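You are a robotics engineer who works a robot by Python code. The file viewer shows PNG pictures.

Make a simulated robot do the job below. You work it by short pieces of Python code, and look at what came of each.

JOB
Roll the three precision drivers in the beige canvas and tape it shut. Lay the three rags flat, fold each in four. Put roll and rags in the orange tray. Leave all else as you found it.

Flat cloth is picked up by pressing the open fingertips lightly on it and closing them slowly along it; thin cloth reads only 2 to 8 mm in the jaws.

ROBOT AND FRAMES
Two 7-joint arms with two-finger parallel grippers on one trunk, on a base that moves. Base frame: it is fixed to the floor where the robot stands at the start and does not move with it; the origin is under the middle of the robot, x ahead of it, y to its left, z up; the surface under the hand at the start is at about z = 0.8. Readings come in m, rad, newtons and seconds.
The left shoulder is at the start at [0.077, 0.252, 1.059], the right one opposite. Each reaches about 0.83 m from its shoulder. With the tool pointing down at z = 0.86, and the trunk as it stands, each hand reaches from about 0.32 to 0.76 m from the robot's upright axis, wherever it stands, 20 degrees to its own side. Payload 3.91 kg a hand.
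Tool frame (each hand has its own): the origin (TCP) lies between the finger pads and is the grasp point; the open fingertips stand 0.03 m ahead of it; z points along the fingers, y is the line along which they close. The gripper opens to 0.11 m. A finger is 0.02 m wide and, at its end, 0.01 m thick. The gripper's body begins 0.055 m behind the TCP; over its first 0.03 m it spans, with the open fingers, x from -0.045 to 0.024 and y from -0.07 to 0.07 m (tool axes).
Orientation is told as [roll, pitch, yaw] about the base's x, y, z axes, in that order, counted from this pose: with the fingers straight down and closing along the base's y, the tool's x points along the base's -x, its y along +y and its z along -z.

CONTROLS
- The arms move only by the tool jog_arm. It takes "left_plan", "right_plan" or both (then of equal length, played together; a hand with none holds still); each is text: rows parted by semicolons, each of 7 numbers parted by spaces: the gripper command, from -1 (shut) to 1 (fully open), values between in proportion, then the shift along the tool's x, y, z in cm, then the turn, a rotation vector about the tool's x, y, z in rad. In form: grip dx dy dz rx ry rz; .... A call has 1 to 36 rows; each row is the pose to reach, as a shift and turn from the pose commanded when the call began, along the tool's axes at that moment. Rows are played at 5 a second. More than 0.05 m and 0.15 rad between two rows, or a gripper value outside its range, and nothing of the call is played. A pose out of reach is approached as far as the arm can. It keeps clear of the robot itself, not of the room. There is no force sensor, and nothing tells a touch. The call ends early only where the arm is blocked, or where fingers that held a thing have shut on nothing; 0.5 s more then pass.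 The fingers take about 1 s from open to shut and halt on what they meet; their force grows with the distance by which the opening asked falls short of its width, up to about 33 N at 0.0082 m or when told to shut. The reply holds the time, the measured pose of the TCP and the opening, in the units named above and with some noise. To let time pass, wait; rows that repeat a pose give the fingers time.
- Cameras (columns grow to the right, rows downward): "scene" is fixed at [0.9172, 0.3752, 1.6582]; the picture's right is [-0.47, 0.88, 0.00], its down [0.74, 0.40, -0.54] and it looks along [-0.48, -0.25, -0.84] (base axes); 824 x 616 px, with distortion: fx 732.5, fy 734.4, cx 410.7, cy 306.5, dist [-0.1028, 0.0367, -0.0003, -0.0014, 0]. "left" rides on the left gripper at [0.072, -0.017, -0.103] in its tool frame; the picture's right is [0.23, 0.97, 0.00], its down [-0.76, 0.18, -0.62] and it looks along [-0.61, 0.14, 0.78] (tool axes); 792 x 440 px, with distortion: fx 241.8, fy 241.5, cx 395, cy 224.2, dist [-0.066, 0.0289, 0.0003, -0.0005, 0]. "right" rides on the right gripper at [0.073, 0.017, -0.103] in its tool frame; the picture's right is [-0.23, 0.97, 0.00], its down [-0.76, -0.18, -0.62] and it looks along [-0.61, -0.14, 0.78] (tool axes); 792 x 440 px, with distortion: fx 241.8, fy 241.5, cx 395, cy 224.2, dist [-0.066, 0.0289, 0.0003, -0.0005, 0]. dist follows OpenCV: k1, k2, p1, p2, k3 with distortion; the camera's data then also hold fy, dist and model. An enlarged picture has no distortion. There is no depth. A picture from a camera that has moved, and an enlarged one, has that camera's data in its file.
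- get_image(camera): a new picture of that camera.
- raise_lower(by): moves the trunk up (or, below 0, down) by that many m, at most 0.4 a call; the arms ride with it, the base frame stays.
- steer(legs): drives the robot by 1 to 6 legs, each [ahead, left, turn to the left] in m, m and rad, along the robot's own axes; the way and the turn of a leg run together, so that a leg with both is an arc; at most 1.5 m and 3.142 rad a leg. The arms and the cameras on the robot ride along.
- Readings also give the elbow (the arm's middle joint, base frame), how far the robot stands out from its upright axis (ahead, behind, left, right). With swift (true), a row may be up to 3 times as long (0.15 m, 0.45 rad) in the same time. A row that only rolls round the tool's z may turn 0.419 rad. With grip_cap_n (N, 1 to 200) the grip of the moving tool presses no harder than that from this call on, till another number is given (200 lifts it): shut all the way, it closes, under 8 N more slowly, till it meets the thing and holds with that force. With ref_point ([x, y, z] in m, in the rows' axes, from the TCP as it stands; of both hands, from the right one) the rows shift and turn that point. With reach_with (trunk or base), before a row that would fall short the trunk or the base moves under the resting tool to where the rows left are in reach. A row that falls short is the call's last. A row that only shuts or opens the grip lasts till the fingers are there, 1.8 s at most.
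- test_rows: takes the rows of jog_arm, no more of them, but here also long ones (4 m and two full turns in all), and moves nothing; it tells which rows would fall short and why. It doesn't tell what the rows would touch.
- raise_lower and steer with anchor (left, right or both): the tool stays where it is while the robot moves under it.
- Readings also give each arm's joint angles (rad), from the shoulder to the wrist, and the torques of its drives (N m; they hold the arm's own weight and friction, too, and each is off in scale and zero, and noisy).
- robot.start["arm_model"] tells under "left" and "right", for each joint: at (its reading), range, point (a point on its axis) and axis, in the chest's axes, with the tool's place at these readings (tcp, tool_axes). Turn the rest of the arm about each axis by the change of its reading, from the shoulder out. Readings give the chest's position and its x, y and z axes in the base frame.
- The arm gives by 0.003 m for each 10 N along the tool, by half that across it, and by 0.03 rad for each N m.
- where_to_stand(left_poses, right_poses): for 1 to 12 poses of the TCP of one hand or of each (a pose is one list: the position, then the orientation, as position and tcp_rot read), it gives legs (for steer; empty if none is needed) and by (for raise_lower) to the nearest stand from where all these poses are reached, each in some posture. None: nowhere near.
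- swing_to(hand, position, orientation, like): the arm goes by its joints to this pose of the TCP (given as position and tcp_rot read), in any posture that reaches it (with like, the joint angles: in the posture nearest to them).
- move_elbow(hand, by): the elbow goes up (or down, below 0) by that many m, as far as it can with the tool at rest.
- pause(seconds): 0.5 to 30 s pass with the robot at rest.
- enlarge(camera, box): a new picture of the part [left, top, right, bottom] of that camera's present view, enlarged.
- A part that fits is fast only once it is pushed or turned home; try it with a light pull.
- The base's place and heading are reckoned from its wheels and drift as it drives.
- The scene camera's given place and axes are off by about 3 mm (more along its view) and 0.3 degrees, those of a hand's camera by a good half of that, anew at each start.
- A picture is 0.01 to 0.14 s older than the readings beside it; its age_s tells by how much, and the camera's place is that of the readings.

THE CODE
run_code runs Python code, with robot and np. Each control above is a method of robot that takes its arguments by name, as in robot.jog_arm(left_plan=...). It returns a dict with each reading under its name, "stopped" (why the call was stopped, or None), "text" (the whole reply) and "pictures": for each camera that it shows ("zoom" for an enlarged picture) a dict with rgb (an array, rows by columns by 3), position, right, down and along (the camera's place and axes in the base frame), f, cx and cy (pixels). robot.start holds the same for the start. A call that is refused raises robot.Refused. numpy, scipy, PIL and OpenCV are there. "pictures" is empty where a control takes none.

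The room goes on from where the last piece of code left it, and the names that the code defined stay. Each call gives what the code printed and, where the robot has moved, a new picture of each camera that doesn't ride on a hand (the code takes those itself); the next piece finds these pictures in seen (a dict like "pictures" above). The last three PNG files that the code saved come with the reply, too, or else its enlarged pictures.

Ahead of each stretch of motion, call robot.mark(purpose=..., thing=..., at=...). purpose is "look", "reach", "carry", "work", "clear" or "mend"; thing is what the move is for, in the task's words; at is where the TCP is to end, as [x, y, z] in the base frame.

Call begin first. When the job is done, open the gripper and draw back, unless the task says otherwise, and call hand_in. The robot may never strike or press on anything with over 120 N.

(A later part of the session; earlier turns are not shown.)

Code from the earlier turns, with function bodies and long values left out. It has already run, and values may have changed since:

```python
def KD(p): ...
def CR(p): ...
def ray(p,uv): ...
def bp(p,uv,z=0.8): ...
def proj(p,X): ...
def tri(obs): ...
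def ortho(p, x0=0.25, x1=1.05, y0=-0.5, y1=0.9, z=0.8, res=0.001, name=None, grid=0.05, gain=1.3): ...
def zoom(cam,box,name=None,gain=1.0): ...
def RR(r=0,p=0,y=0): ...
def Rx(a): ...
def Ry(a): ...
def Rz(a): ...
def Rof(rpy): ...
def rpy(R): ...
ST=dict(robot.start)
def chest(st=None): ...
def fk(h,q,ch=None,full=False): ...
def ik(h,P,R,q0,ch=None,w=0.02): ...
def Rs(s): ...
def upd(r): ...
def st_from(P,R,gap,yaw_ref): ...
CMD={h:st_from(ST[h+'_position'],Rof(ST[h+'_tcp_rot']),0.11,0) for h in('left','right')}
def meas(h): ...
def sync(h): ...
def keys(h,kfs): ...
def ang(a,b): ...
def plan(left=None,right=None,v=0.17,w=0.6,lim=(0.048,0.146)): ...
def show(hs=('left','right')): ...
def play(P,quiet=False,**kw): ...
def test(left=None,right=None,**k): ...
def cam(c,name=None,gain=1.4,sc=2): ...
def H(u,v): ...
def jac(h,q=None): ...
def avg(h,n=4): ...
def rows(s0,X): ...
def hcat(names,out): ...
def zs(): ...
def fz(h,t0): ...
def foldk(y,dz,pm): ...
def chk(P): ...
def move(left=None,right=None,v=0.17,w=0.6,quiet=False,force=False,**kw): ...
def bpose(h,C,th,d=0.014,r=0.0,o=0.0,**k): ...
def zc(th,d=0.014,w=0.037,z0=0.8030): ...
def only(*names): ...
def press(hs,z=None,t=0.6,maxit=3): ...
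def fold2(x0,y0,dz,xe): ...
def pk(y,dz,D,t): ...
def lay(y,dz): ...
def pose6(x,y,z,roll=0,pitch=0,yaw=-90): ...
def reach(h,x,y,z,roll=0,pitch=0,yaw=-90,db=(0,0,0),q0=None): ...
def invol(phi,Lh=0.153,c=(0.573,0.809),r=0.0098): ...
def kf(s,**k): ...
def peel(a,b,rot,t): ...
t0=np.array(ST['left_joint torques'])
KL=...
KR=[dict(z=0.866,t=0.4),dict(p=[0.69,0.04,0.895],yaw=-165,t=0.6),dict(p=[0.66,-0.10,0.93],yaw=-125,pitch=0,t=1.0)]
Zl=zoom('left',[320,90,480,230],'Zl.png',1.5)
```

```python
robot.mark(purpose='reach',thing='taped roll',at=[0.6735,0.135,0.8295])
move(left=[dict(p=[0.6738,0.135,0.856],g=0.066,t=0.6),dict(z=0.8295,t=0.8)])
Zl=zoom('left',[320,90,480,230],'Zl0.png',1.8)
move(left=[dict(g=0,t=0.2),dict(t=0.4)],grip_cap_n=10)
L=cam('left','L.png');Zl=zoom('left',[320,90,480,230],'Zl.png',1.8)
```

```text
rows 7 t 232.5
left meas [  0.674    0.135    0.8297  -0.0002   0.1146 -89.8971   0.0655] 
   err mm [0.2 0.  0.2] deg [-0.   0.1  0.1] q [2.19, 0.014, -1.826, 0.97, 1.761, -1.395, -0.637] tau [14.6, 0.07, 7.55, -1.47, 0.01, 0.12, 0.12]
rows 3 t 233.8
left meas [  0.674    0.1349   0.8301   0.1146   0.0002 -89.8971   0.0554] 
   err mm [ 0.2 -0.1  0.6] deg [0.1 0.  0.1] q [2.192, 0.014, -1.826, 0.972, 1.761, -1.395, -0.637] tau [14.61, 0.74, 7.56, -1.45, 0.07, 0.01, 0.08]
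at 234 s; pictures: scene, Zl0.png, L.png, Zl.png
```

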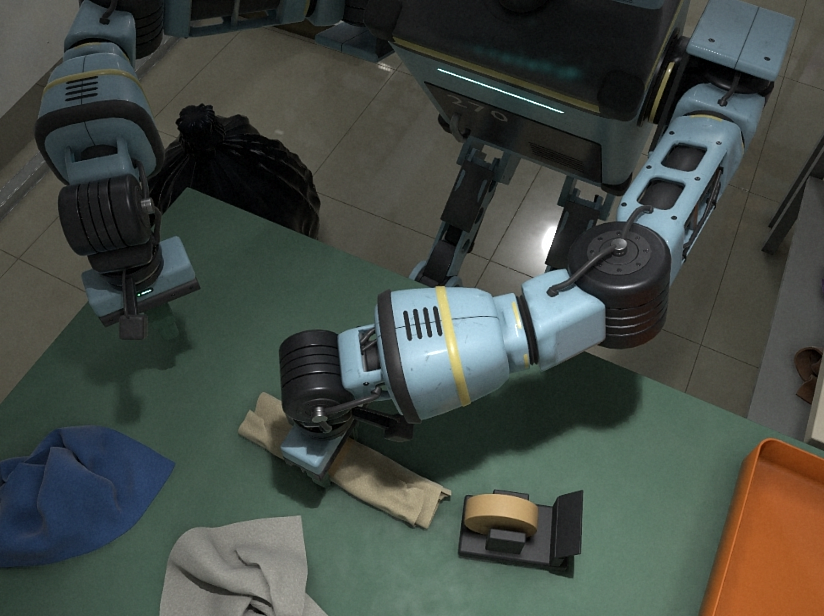

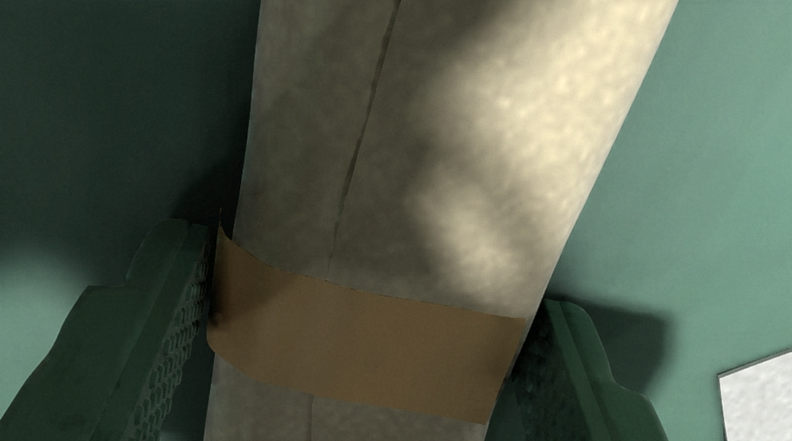

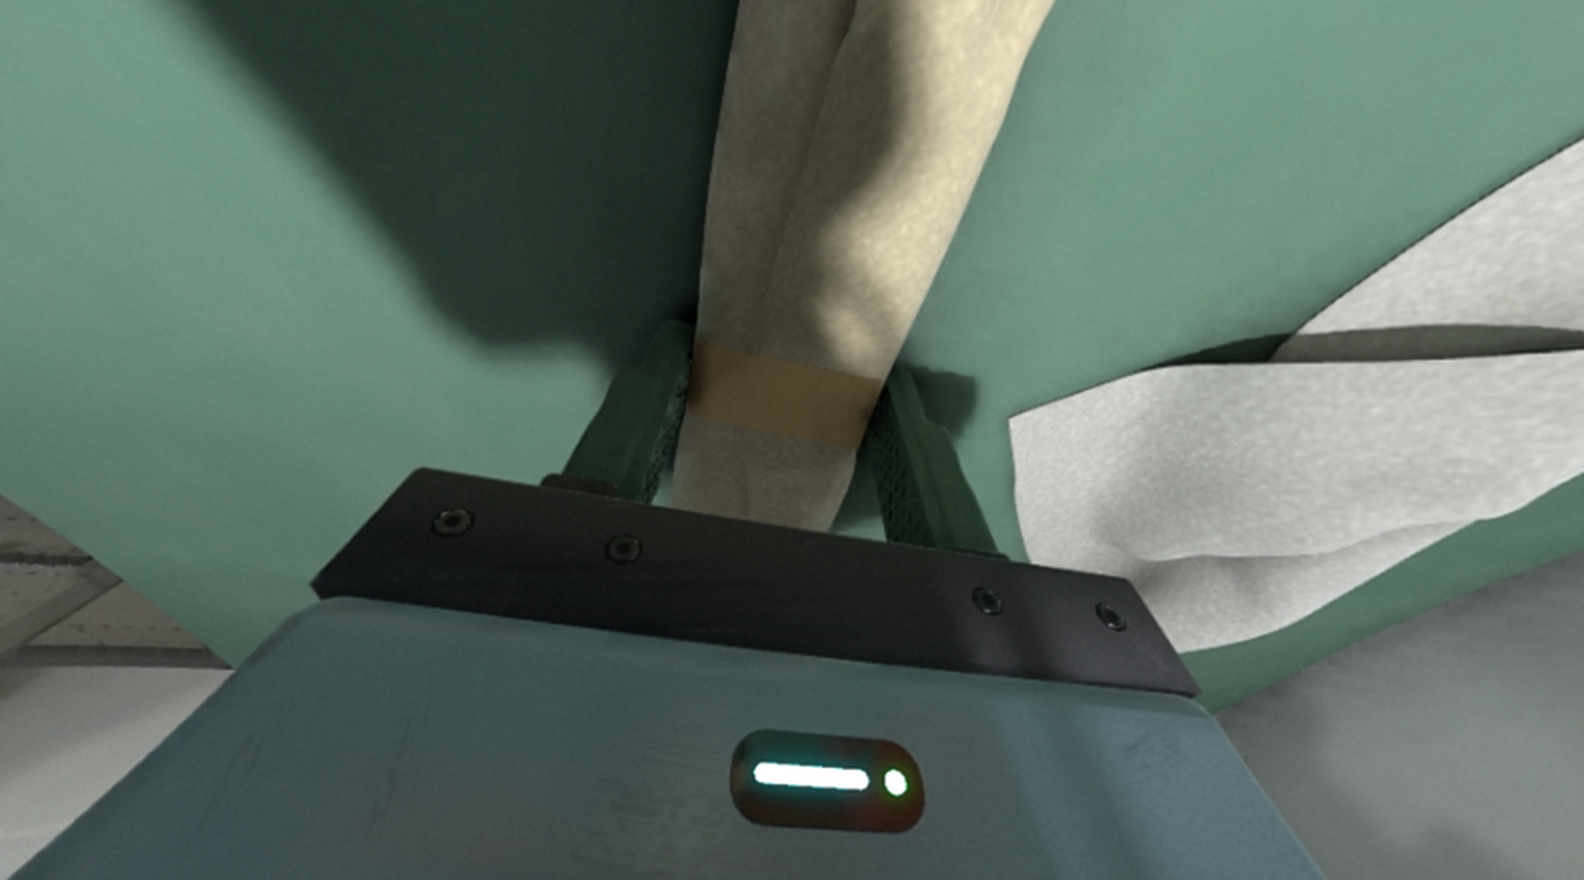

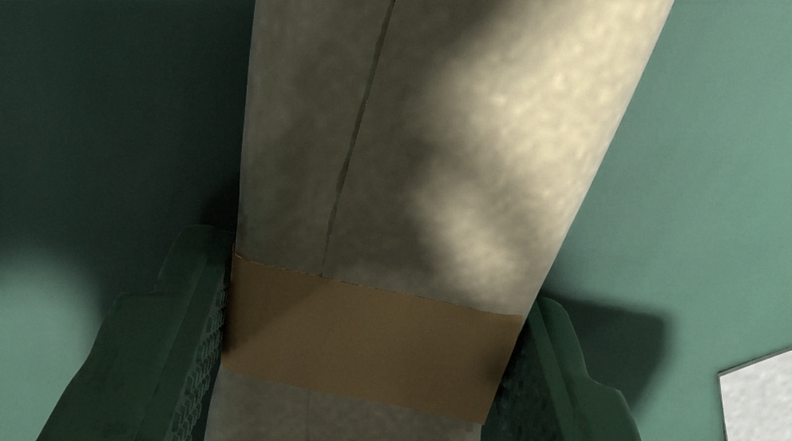

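```python
robot.mark(purpose='carry',thing='taped roll: out of the folding space',at=[0.485,0.415,0.83])
move(left=[dict(z=0.848,dx=-0.004,t=0.6),dict(p=[0.58,0.145,0.868],t=0.9)])
L=cam('left','L.png');Zs=zoom('scene',[280,300,520,480],'Zs.png',1.4)
```

```text
STOPPED: stopped in row 7 (left hand): the held thing left the tool; the commanded pose is now the measured one
t: 236.4
left_position: [0.6039, 0.1425, 0.8648]
left_tcp_rot: [0.002, 0.001, -1.567]
left_finger_gap: 0.0341
left_joint angles: [2.311, 0.171, -1.827, 1.412, 1.777, -1.377, -0.37]
left_joint torques: [13.35, 0.02, 9.31, -1.86, 0.07, -0.05, 0.11]
left_elbow: [0.4661, 0.413, 1.108]
right_position: [0.6598, -0.1002, 0.93]
right_tcp_rot: [-0.002, 0.0, -2.182]
right_finger_gap: 0.0
right_joint angles: [2.468, 0.609, -1.913, 1.41, -1.279, 1.471, -0.218]
right_joint torques: [18.82, -1.79, 7.74, -2.85, 0.13, 0.03, -0.1]
right_elbow: [0.4151, -0.2861, 1.1419]
left joints allow a turn about the tool's
left meas [  0.6039   0.1425   0.8648   0.0577  -0.1144 -89.7826   0.0341] 
   err mm [23.9 -2.5 -3.2] deg [ 0.1 -0.1  0.2] q [2.311, 0.171, -1.827, 1.412, 1.777, -1.377, -0.37] tau [13.35, 0.02, 9.31, -1.86, 0.07, -0.05, 0.11]
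Traceback (most recent call last):
  File "code101", line 2, in <module>
    move(left=[dict(z=0.848,dx=-0.004,t=0.6),dict(p=[0.58,0.145,0.868],t=0.9)])
    ~~~~^^^^^^^^^^^^^^^^^^^^^^^^^^^^^^^^^^^^^^^^^^^^^^^^^^^^^^^^^^^^^^^^^^^^^^^
  File "code26", line 13, in move
    return play(P,quiet,**kw)
  File "code6", line 67, in play
    show(P.keys());raise RuntimeError('stopped')
                   ^^^^^^^^^^^^^^^^^^^^^^^^^^^^^
RuntimeError: stopped
at 237 s; pictures: scene
```

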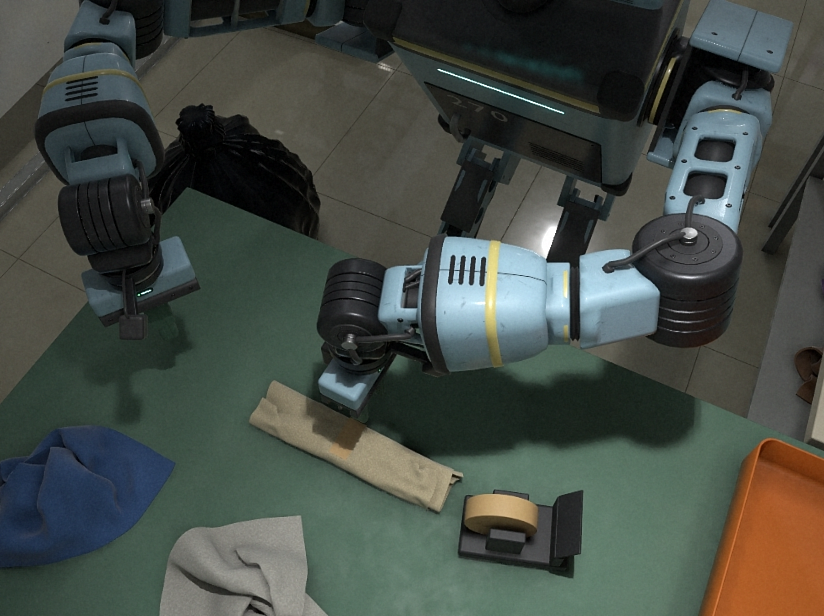

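```python
sync('left');CMD['left'][6]=0;print(CMD['left'])
L=cam('left','L.png');Zs=zoom('scene',[240,360,480,530],'Zs.png',1.4)
ortho(seen['scene'],0.56,0.76,-0.03,0.33,0.812,0.0004,'O.png',0.02,1.3)
```

```text
[  0.6039   0.1425   0.8648   0.0577  -0.1144 -89.7826   0.    ]
at 238 s; pictures: L.png, Zs.png, O.png
```

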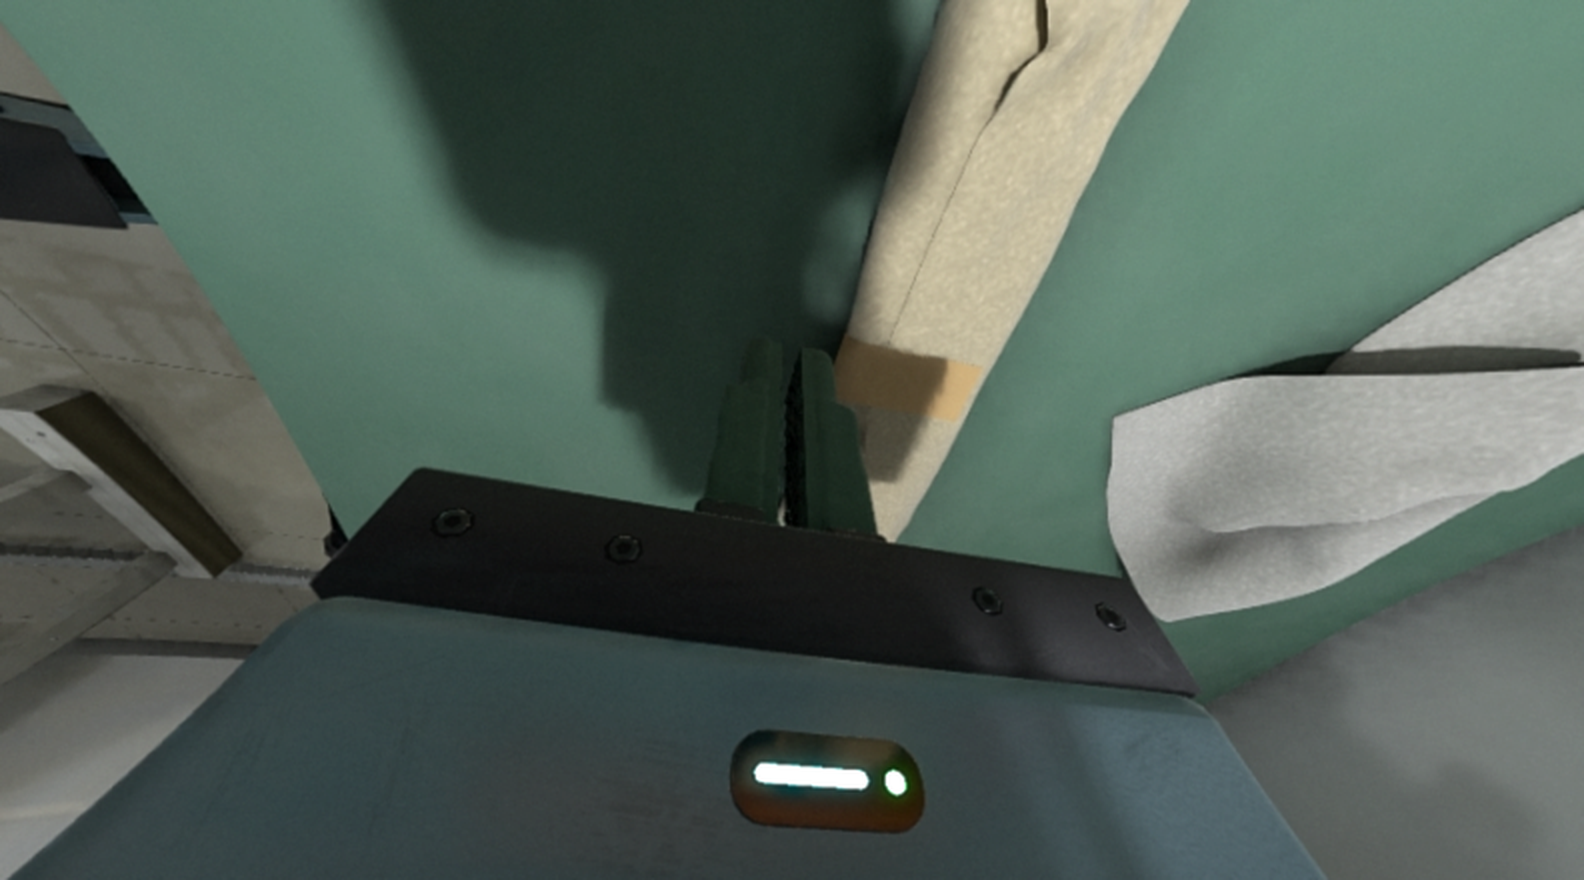

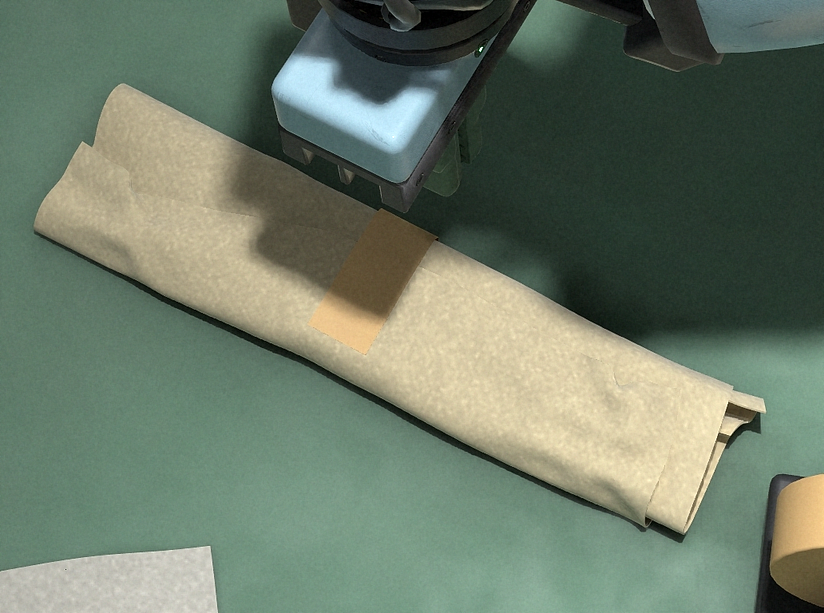

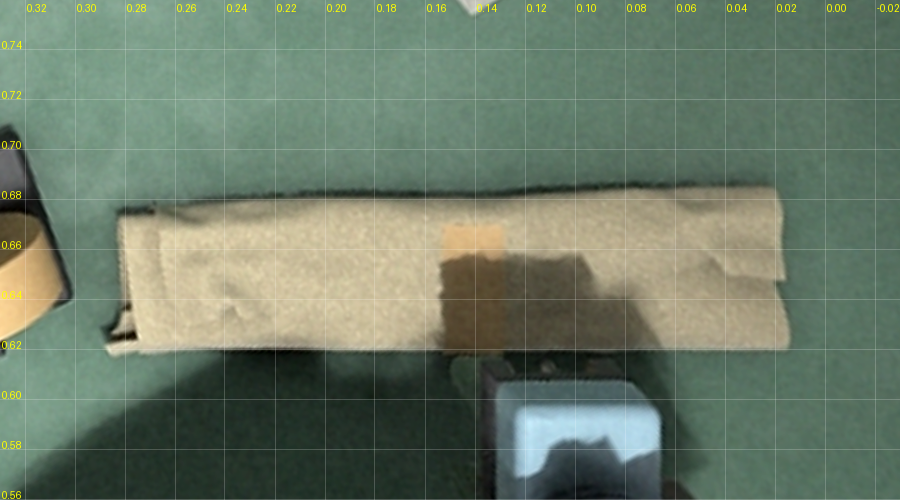

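```python
robot.mark(purpose='mend',thing='taped roll: take it again after it slipped',at=[0.652,0.135,0.829])
move(left=[dict(p=[0.645,0.137,0.868],roll=0,pitch=0,yaw=-90,g=0.074,t=0.9),dict(p=[0.652,0.135,0.829],t=0.7),dict(g=0,t=0.2),dict(t=0.2)],grip_cap_n=8)
robot.mark(purpose='carry',thing='taped roll: slide out of the folding space',at=[0.485,0.405,0.829])
move(left=[dict(x=0.555,y=0.15,t=1.0),dict(x=0.495,y=0.28,t=1.0),dict(x=0.485,y=0.405,t=1.1)])
L=cam('left','L.png')
```

```text
rows 11 t 243.4
left meas [  0.6521   0.1347   0.8297   0.1146   0.0004 -89.7825   0.036 ] 
   err mm [ 0.1 -0.3  0.7] deg [0.1 0.  0.2] q [2.22, 0.063, -1.841, 1.121, 1.761, -1.37, -0.541] tau [13.9, 0.85, 7.95, -1.33, 0.08, -0.01, 0.09]
rows 16 t 247.2
left meas [  0.485    0.4057   0.8294  -0.1719  -0.0003 -89.8971   0.036 ] 
   err mm [0.  0.7 0.4] deg [-0.2 -0.   0.1] q [2.423, 1.037, -2.035, 2.176, 1.567, -1.307, -0.464] tau [8.33, -2.61, 7.32, -0.82, 0.0, -0.32, 0.07]
at 247 s; pictures: scene, L.png
```

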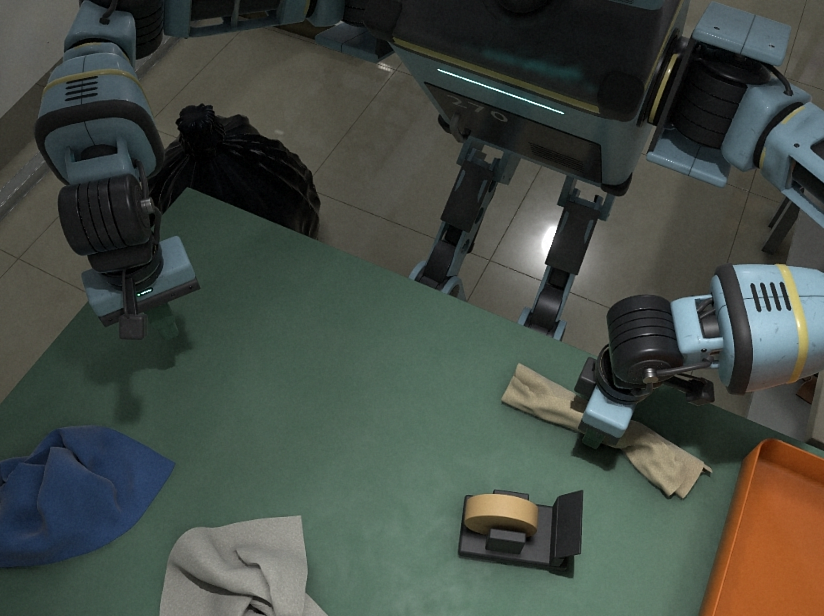

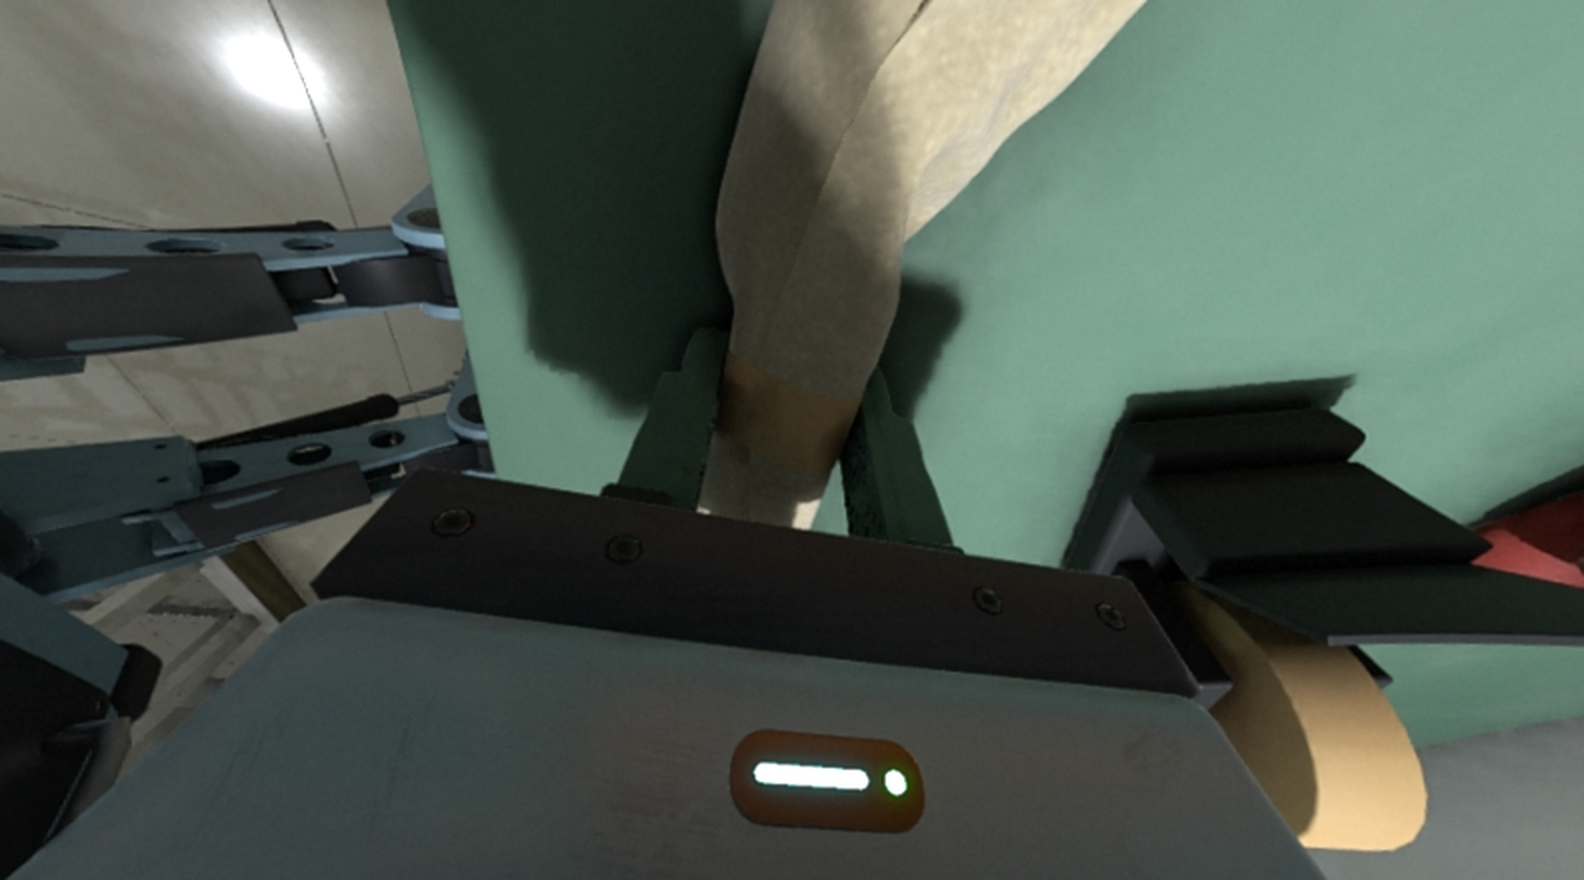

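```python
robot.mark(purpose='clear',thing='taped roll',at=[0.50,0.40,0.93])
move(left=[dict(g=0.066,t=0.6),dict(z=0.90,t=0.5),dict(p=[0.57,0.385,1.0],g=0.04,pitch=-8,t=0.9)],grip_cap_n=20)
La=cam('left','La.png')
robot.mark(purpose='reach',thing='white rag',at=[0.72,0.21,0.97])
move(left=[dict(p=[0.715,0.215,0.985],pitch=-12,t=1.3)])
L=cam('left','L.png');R=cam('right','R.png')
```

```text
rows 11 t 250.6
left meas [  0.5706   0.3854   1.      -0.2699  -7.7928 -89.8592   0.0403] 
   err mm [ 0.6  0.4 -0. ] deg [-0.3  0.2  0.1] q [2.637, 0.874, -1.817, 1.873, 1.803, -1.536, -0.606] tau [10.7, -4.61, 9.93, -2.01, 0.01, 0.06, 0.1]
rows 7 t 252.5
left meas [  0.7146   0.2151   0.9848   0.1334 -11.9173 -89.923    0.0403] 
   err mm [-0.4  0.1 -0.2] deg [0.1 0.1 0.1] q [2.457, 0.216, -1.789, 1.107, 1.756, -1.45, -0.705] tau [14.64, 1.35, 8.3, -2.01, -0.16, 0.29, 0.05]
at 252 s; pictures: scene, La.png, L.png, R.png
```

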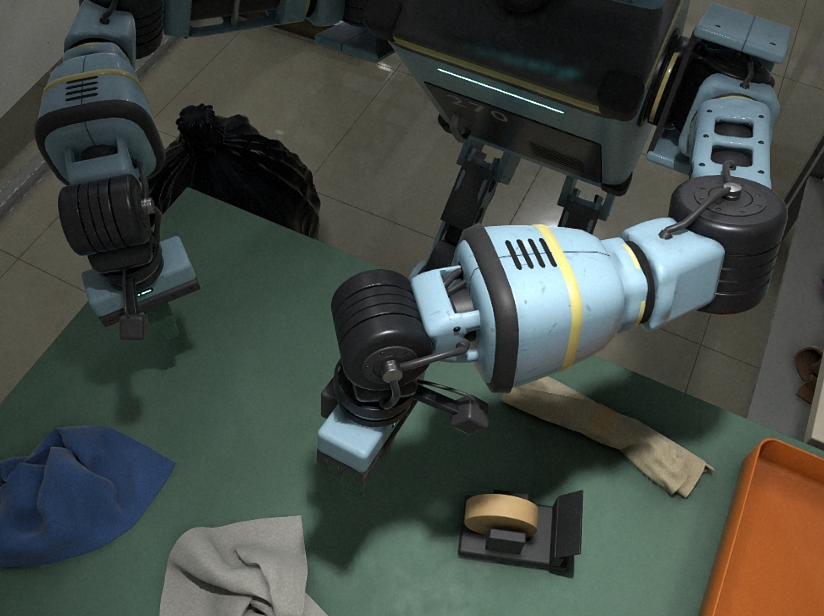

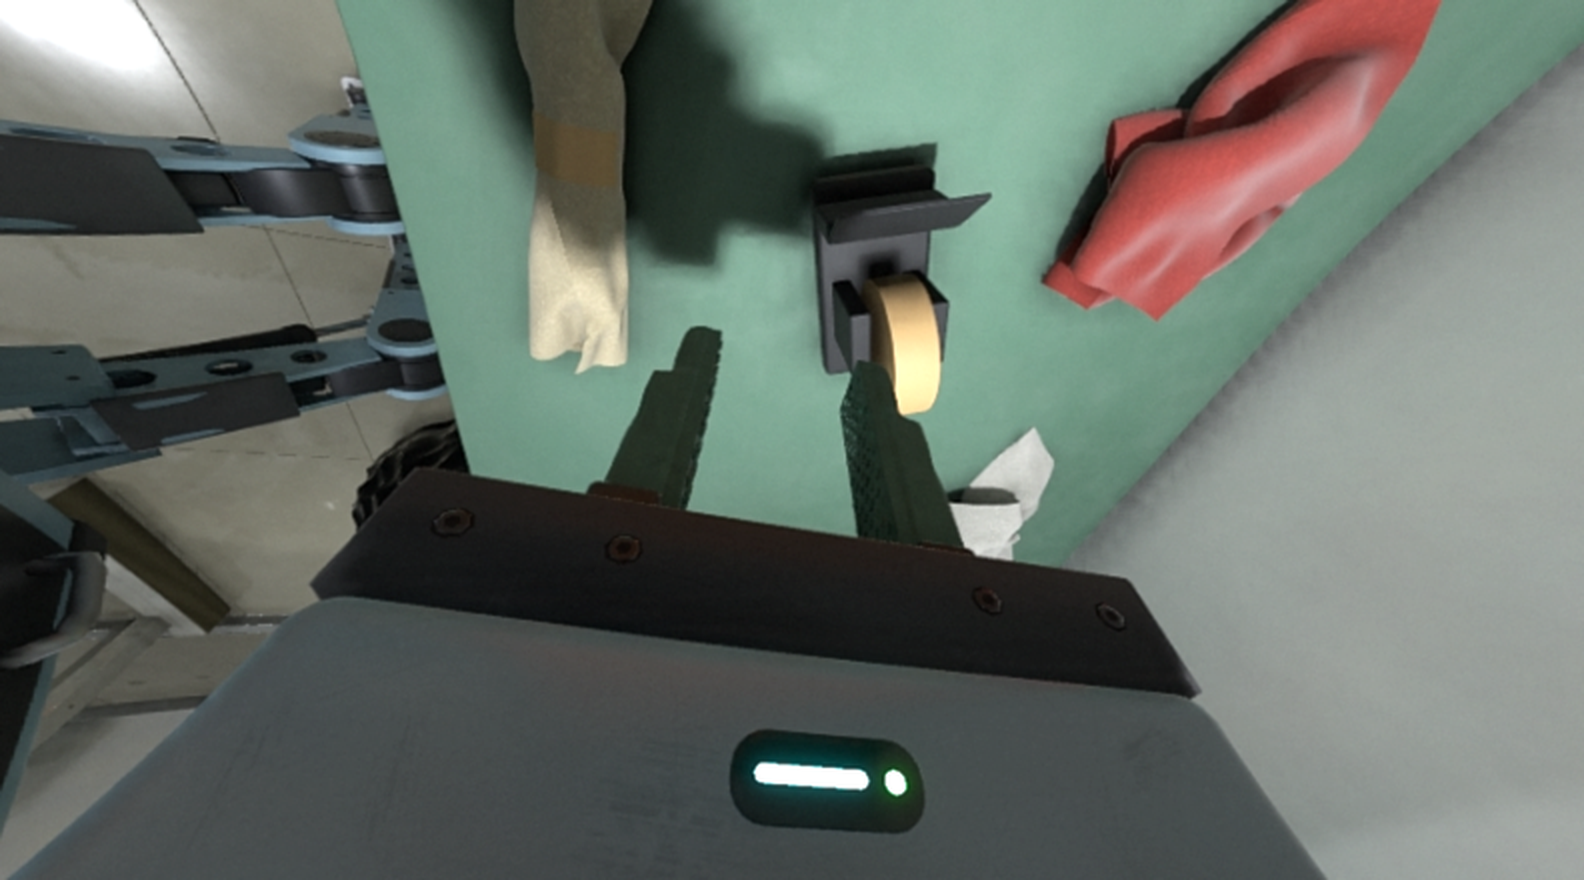

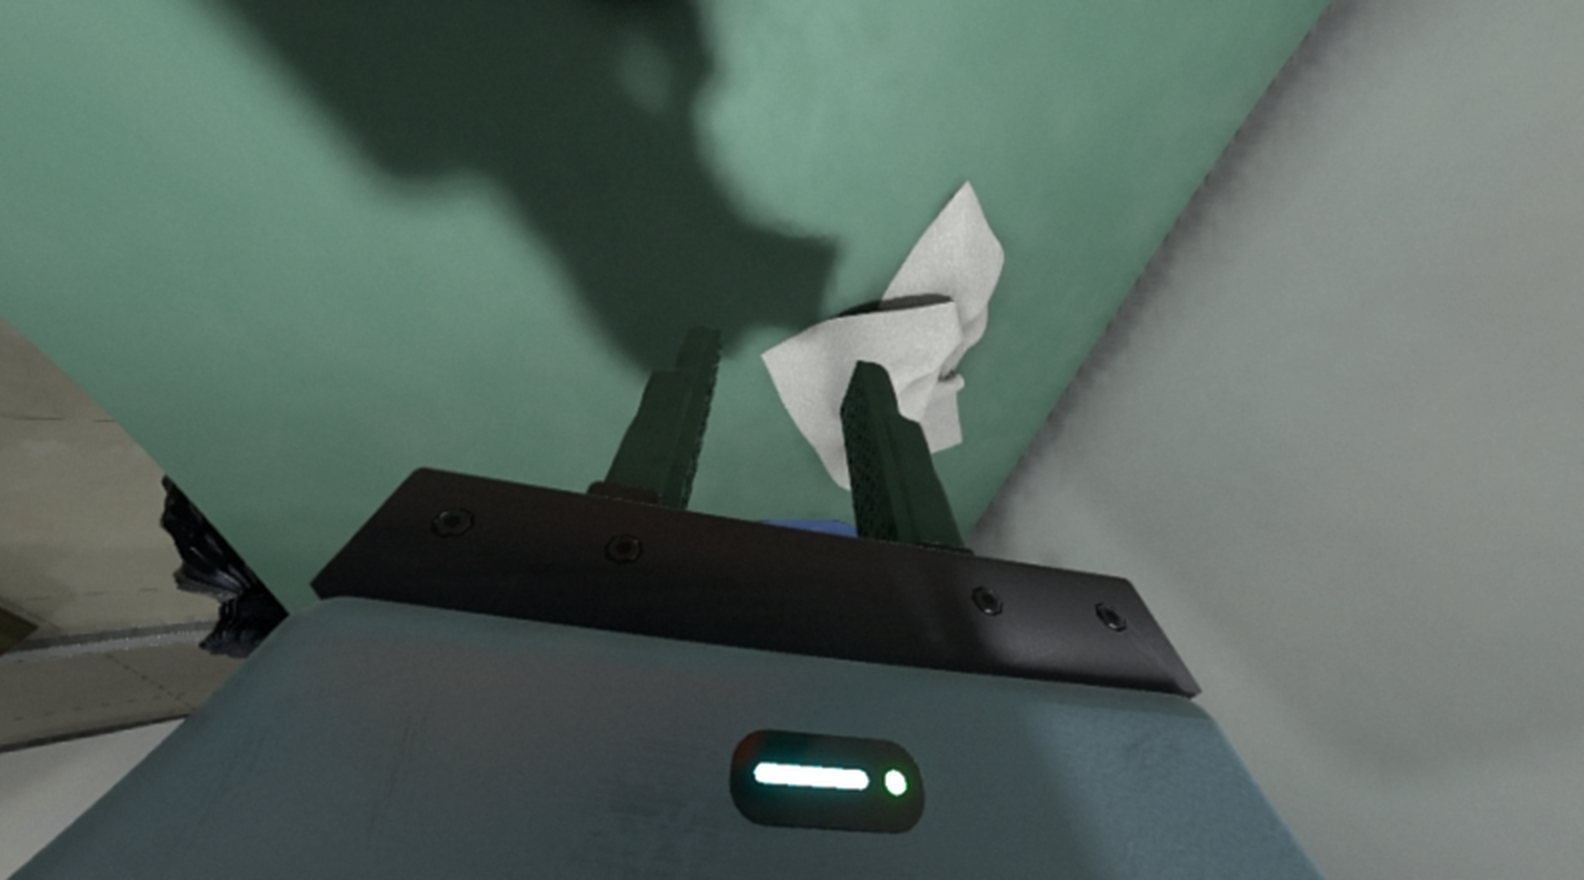

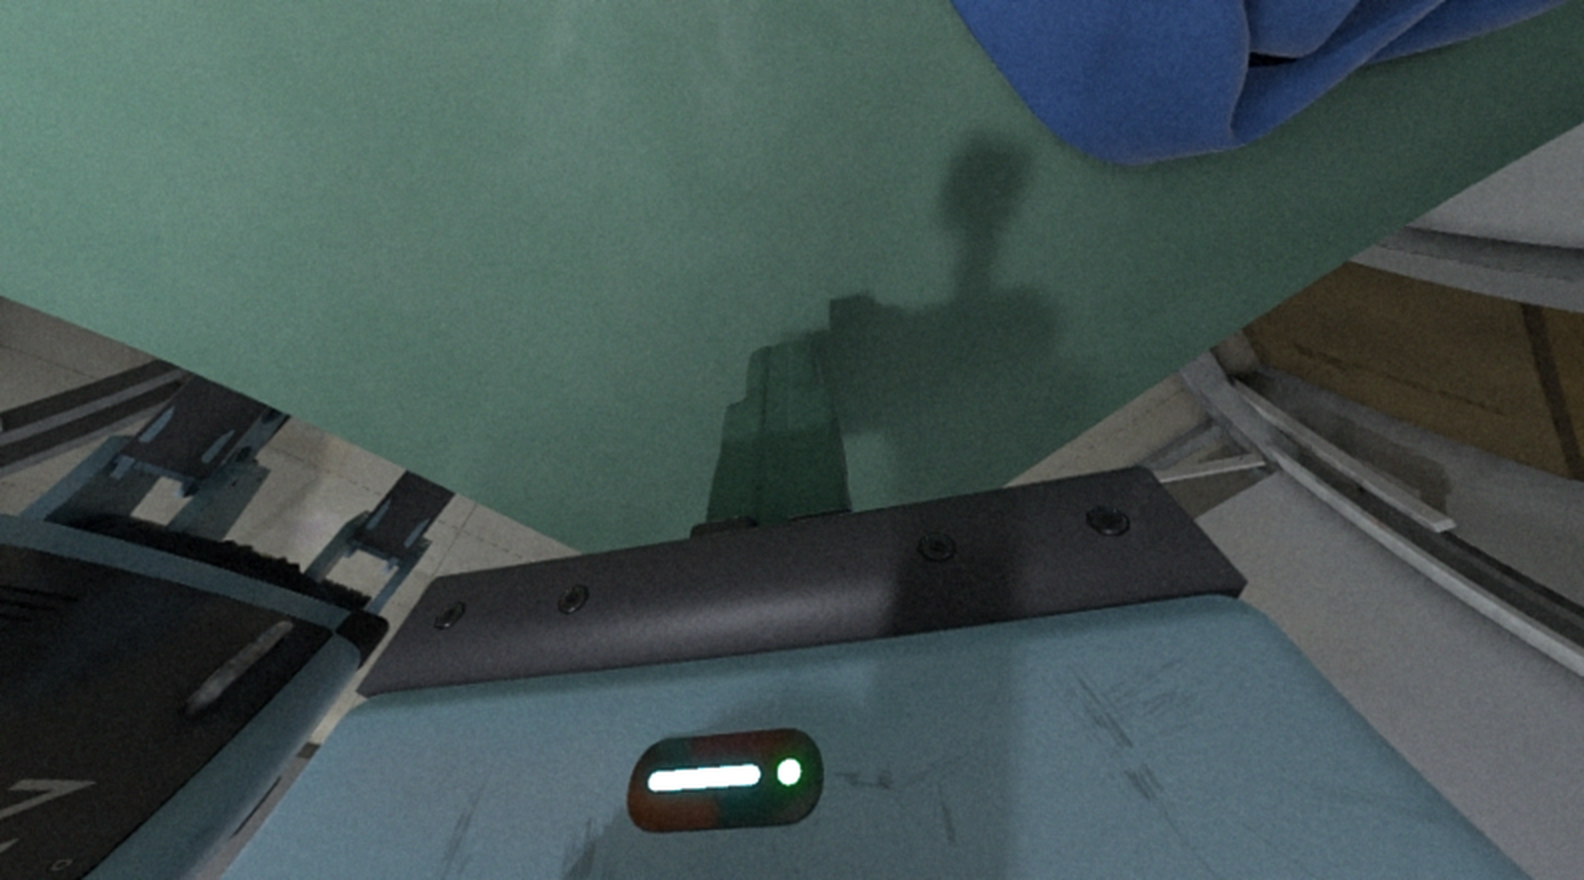

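```python
Zl=zoom('left',[340,80,560,255],'Zl.png',1.2)
ortho(Zl,0.72,1.0,-0.02,0.30,0.803,0.0004,'OL.png',0.02,1.2)
Zs=zoom('scene',[140,490,350,616],'Zs.png',1.5)
for uv in[(762,355),(968,181),(961,441),(955,302)]: print(uv,np.round(bp(L,H(*uv),0.801),4))
```

```text
(762, 355) [0.7534 0.136  0.801 ]
(968, 181) [0.8509 0.2643 0.801 ]
(961, 441) [0.9438 0.0746 0.801 ]
(955, 302) [0.8775 0.1929 0.801 ]
at 252 s; pictures: Zl.png, OL.png, Zs.png
```

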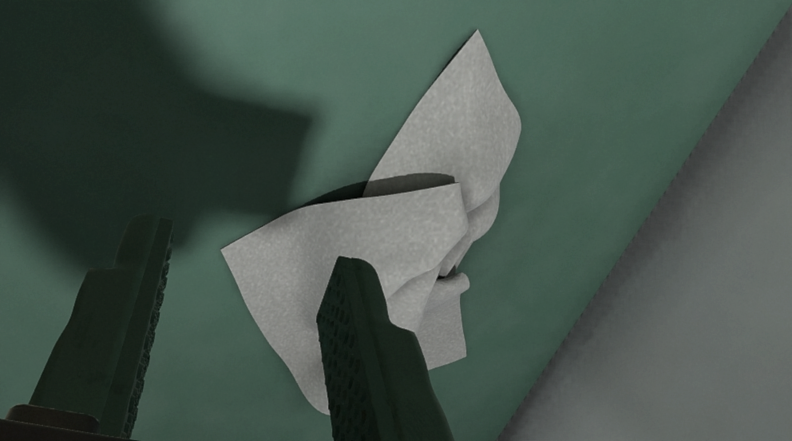

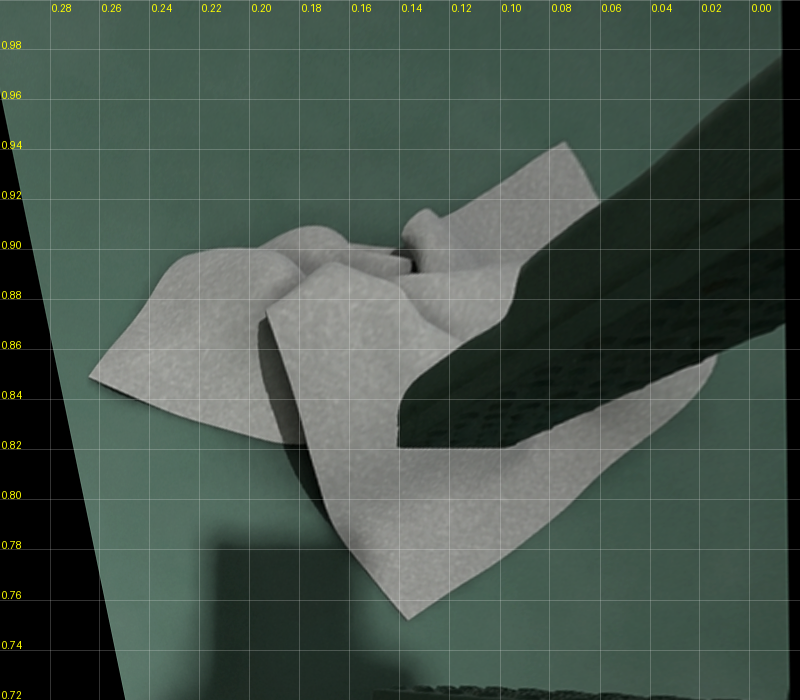

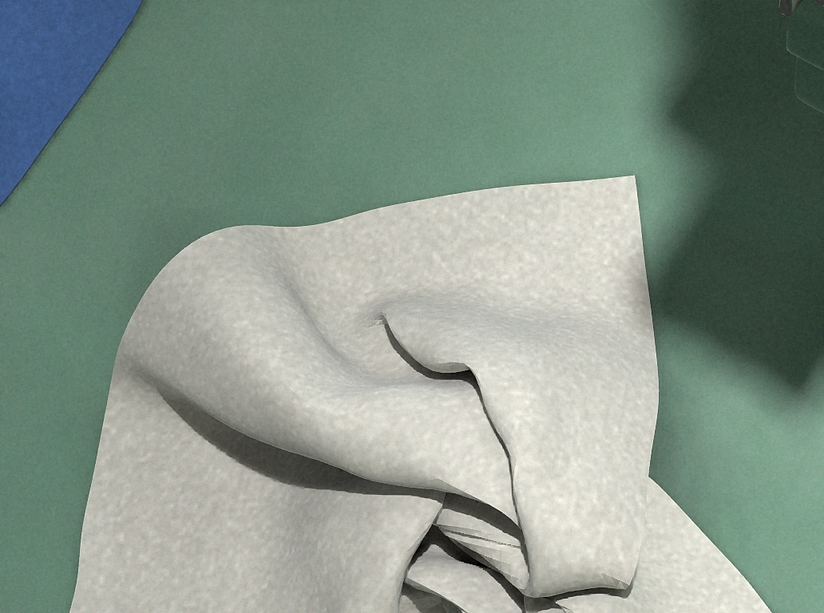

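```python
K=[dict(tip=[0.768,0.145,0.865],pitch=-20,yaw=-15,g=0.034),dict(tip=[0.779,0.133,0.816],pitch=-22,yaw=0,t=0.6)]
test(left=K)
robot.mark(purpose='reach',thing='white rag: near corner',at=[0.768,0.133,0.83])
move(left=K)
L=cam('left','L.png')
ortho(L,0.72,0.92,0.02,0.26,0.801,0.0003,'OL.png',0.02,1.2)
```

```text
14 rows: every row is in reach
rows 14 t 255.7
left meas [  0.7674   0.1331   0.8433  -0.086  -22.0021   0.2125   0.0343] 
   err mm [-0.4  0.1 -0.5] deg [-0.1 -0.   0.2] q [2.217, -0.073, -1.944, 0.785, 1.593, -1.108, 0.913] tau [15.51, 1.09, 6.17, -2.16, -0.16, 0.37, 0.03]
at 256 s; pictures: scene, L.png, OL.png
```

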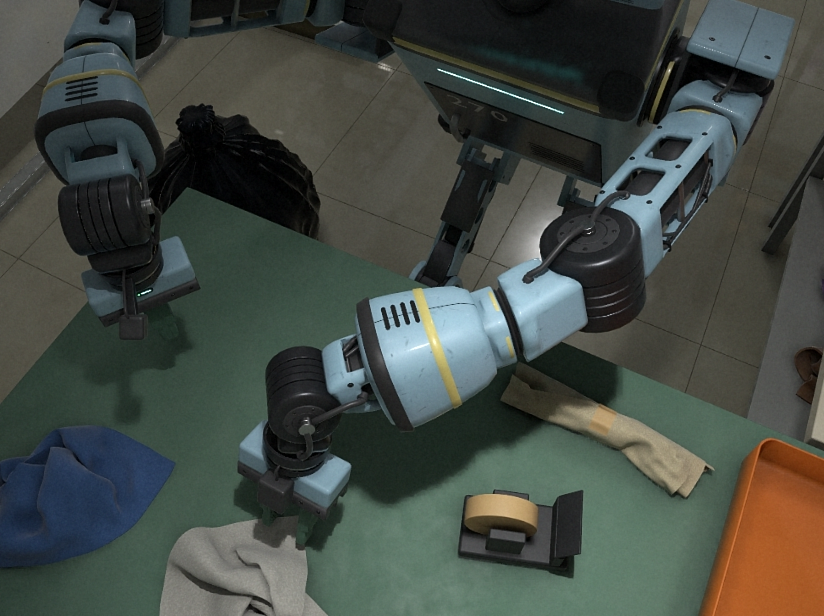

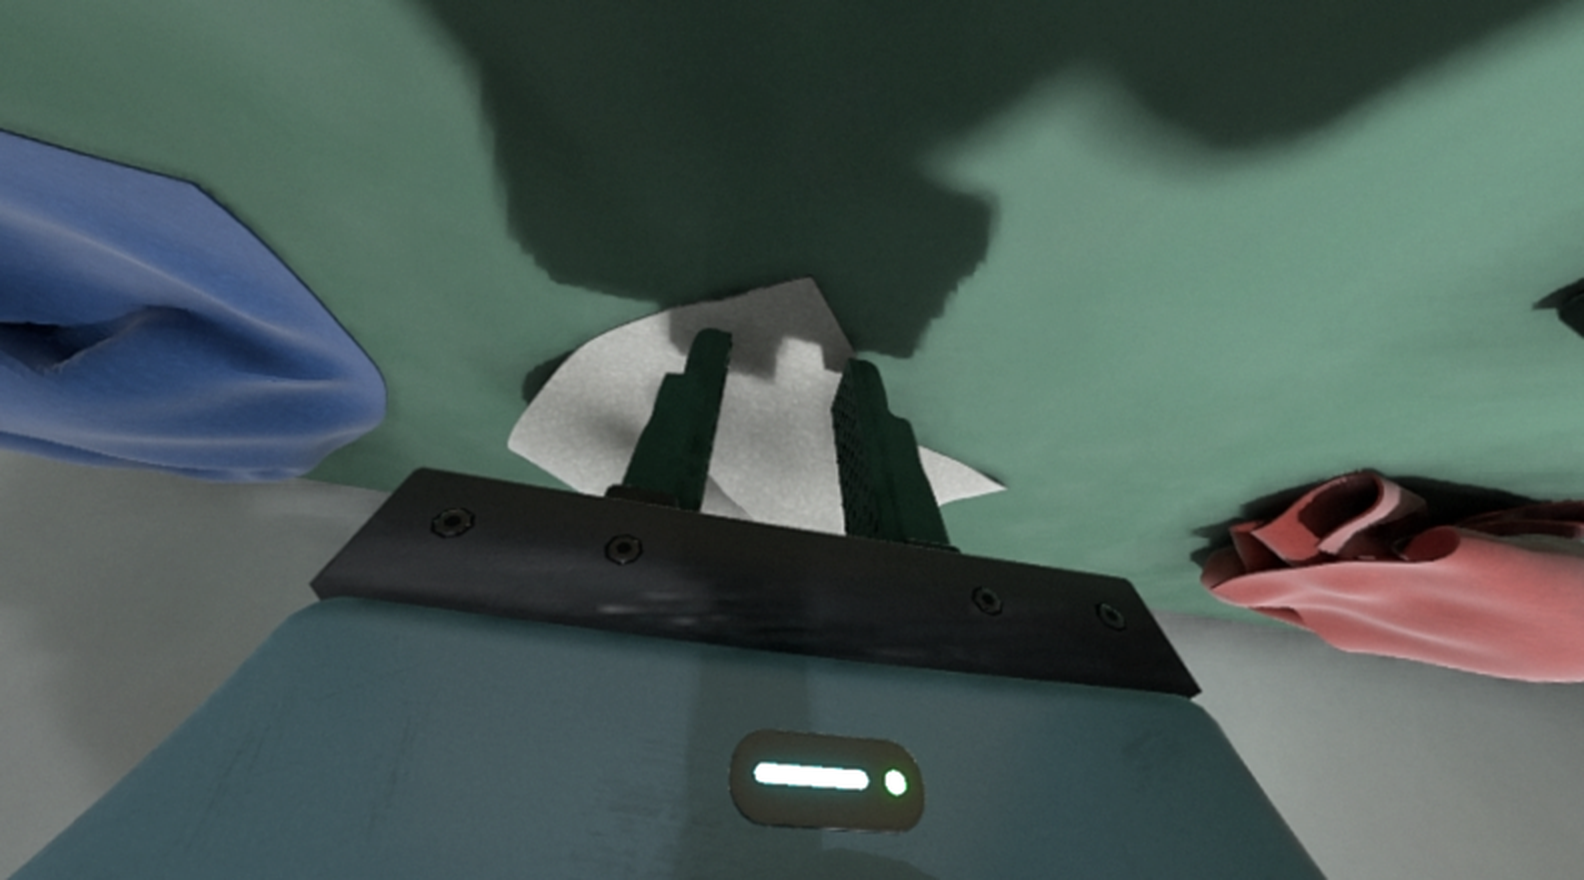

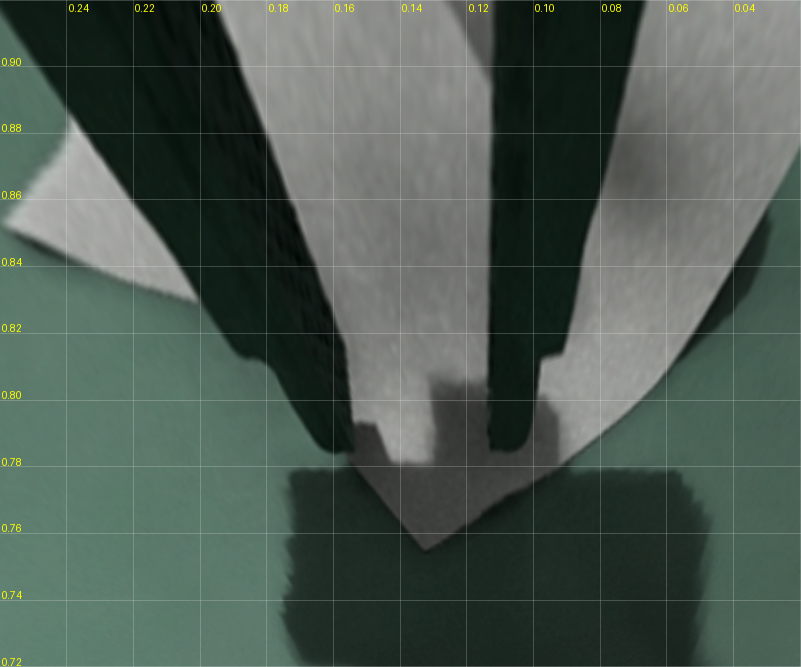

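```python
t0=np.array(ST['left_joint torques'])
move(left=[dict(tip=[0.779,0.129,0.7982],t=0.6)])
print(fz('left',t0))
move(left=[dict(g=0.013,t=0.9),dict(g=0,t=0.2),dict(t=0.2)])
Zl=zoom('left',[330,110,470,230],'Zl.png',1.8)
```

```text
rows 3 t 256.5
left meas [  0.7679   0.1291   0.8292  -0.0711 -22.2882   0.106    0.0343] 
   err mm [0.1 0.1 3.2] deg [-0.1 -0.3  0.1] q [2.183, -0.094, -1.944, 0.75, 1.576, -1.093, 0.909] tau [12.51, -0.93, 4.87, -1.85, 0.16, 0.29, 0.03]
4.917506764327997
rows 7 t 259.9
left meas [  0.7676   0.1283   0.8295  -0.1634 -22.5178   0.1588   0.0017] 
   err mm [-0.2 -0.7  3.5] deg [-0.2 -0.5  0.2] q [2.183, -0.094, -1.943, 0.756, 1.567, -1.093, 0.916] tau [12.0, 0.94, 3.72, -1.9, 0.04, -0.47, 0.05]
at 260 s; pictures: scene, Zl.png
```

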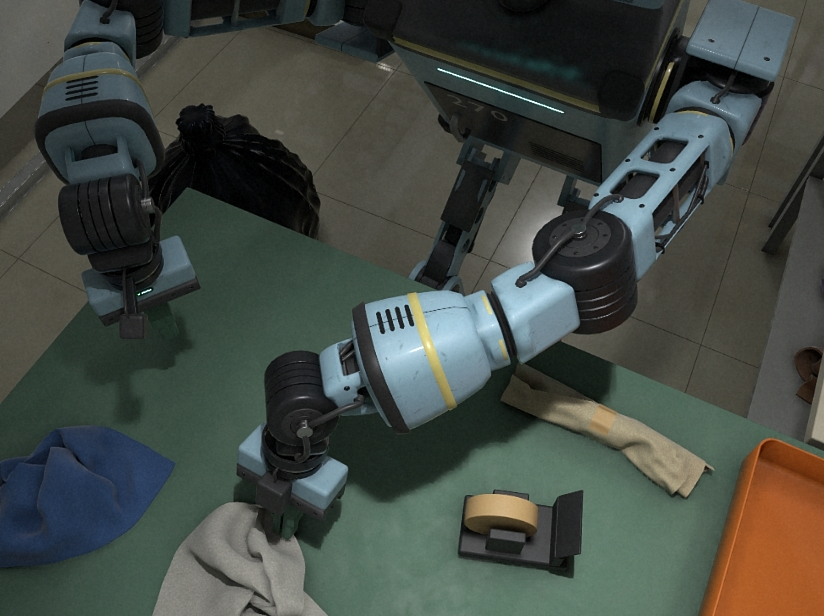

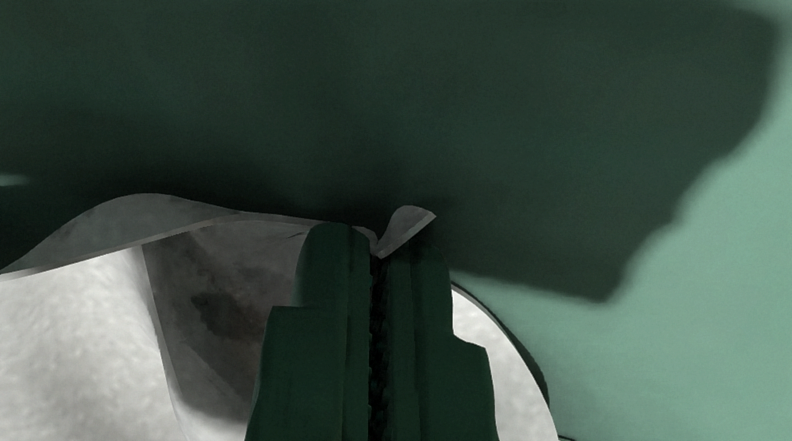

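```python
robot.mark(purpose='carry',thing='white rag: into the folding space',at=[0.47,0.16,0.88])
KL=[dict(dz=0.022,dx=-0.012,t=0.4),dict(tip=[0.61,0.135,0.845],pitch=-12,yaw=-22,t=1.0),dict(tip=[0.475,0.155,0.855],pitch=-5,yaw=-45,t=1.1)]
move(left=KL)
L=cam('left','L.png')
S=robot.get_image(camera='scene')['pictures']['scene']
ortho(S,0.42,0.88,-0.12,0.34,0.803,0.0006,'O.png',0.02,1.3)
```

```text
rows 13 t 262.9
left meas [  0.4723   0.1556   0.8849  -0.1599  -5.1032 -44.9137   0.0017] 
   err mm [-0.1  0.6  0. ] deg [-0.2 -0.1  0.1] q [2.501, 0.283, -1.881, 2.016, 1.717, -1.25, 0.885] tau [11.21, 1.84, 9.38, -1.66, 0.09, -0.08, 0.03]
at 263 s; pictures: scene, L.png, O.png
```

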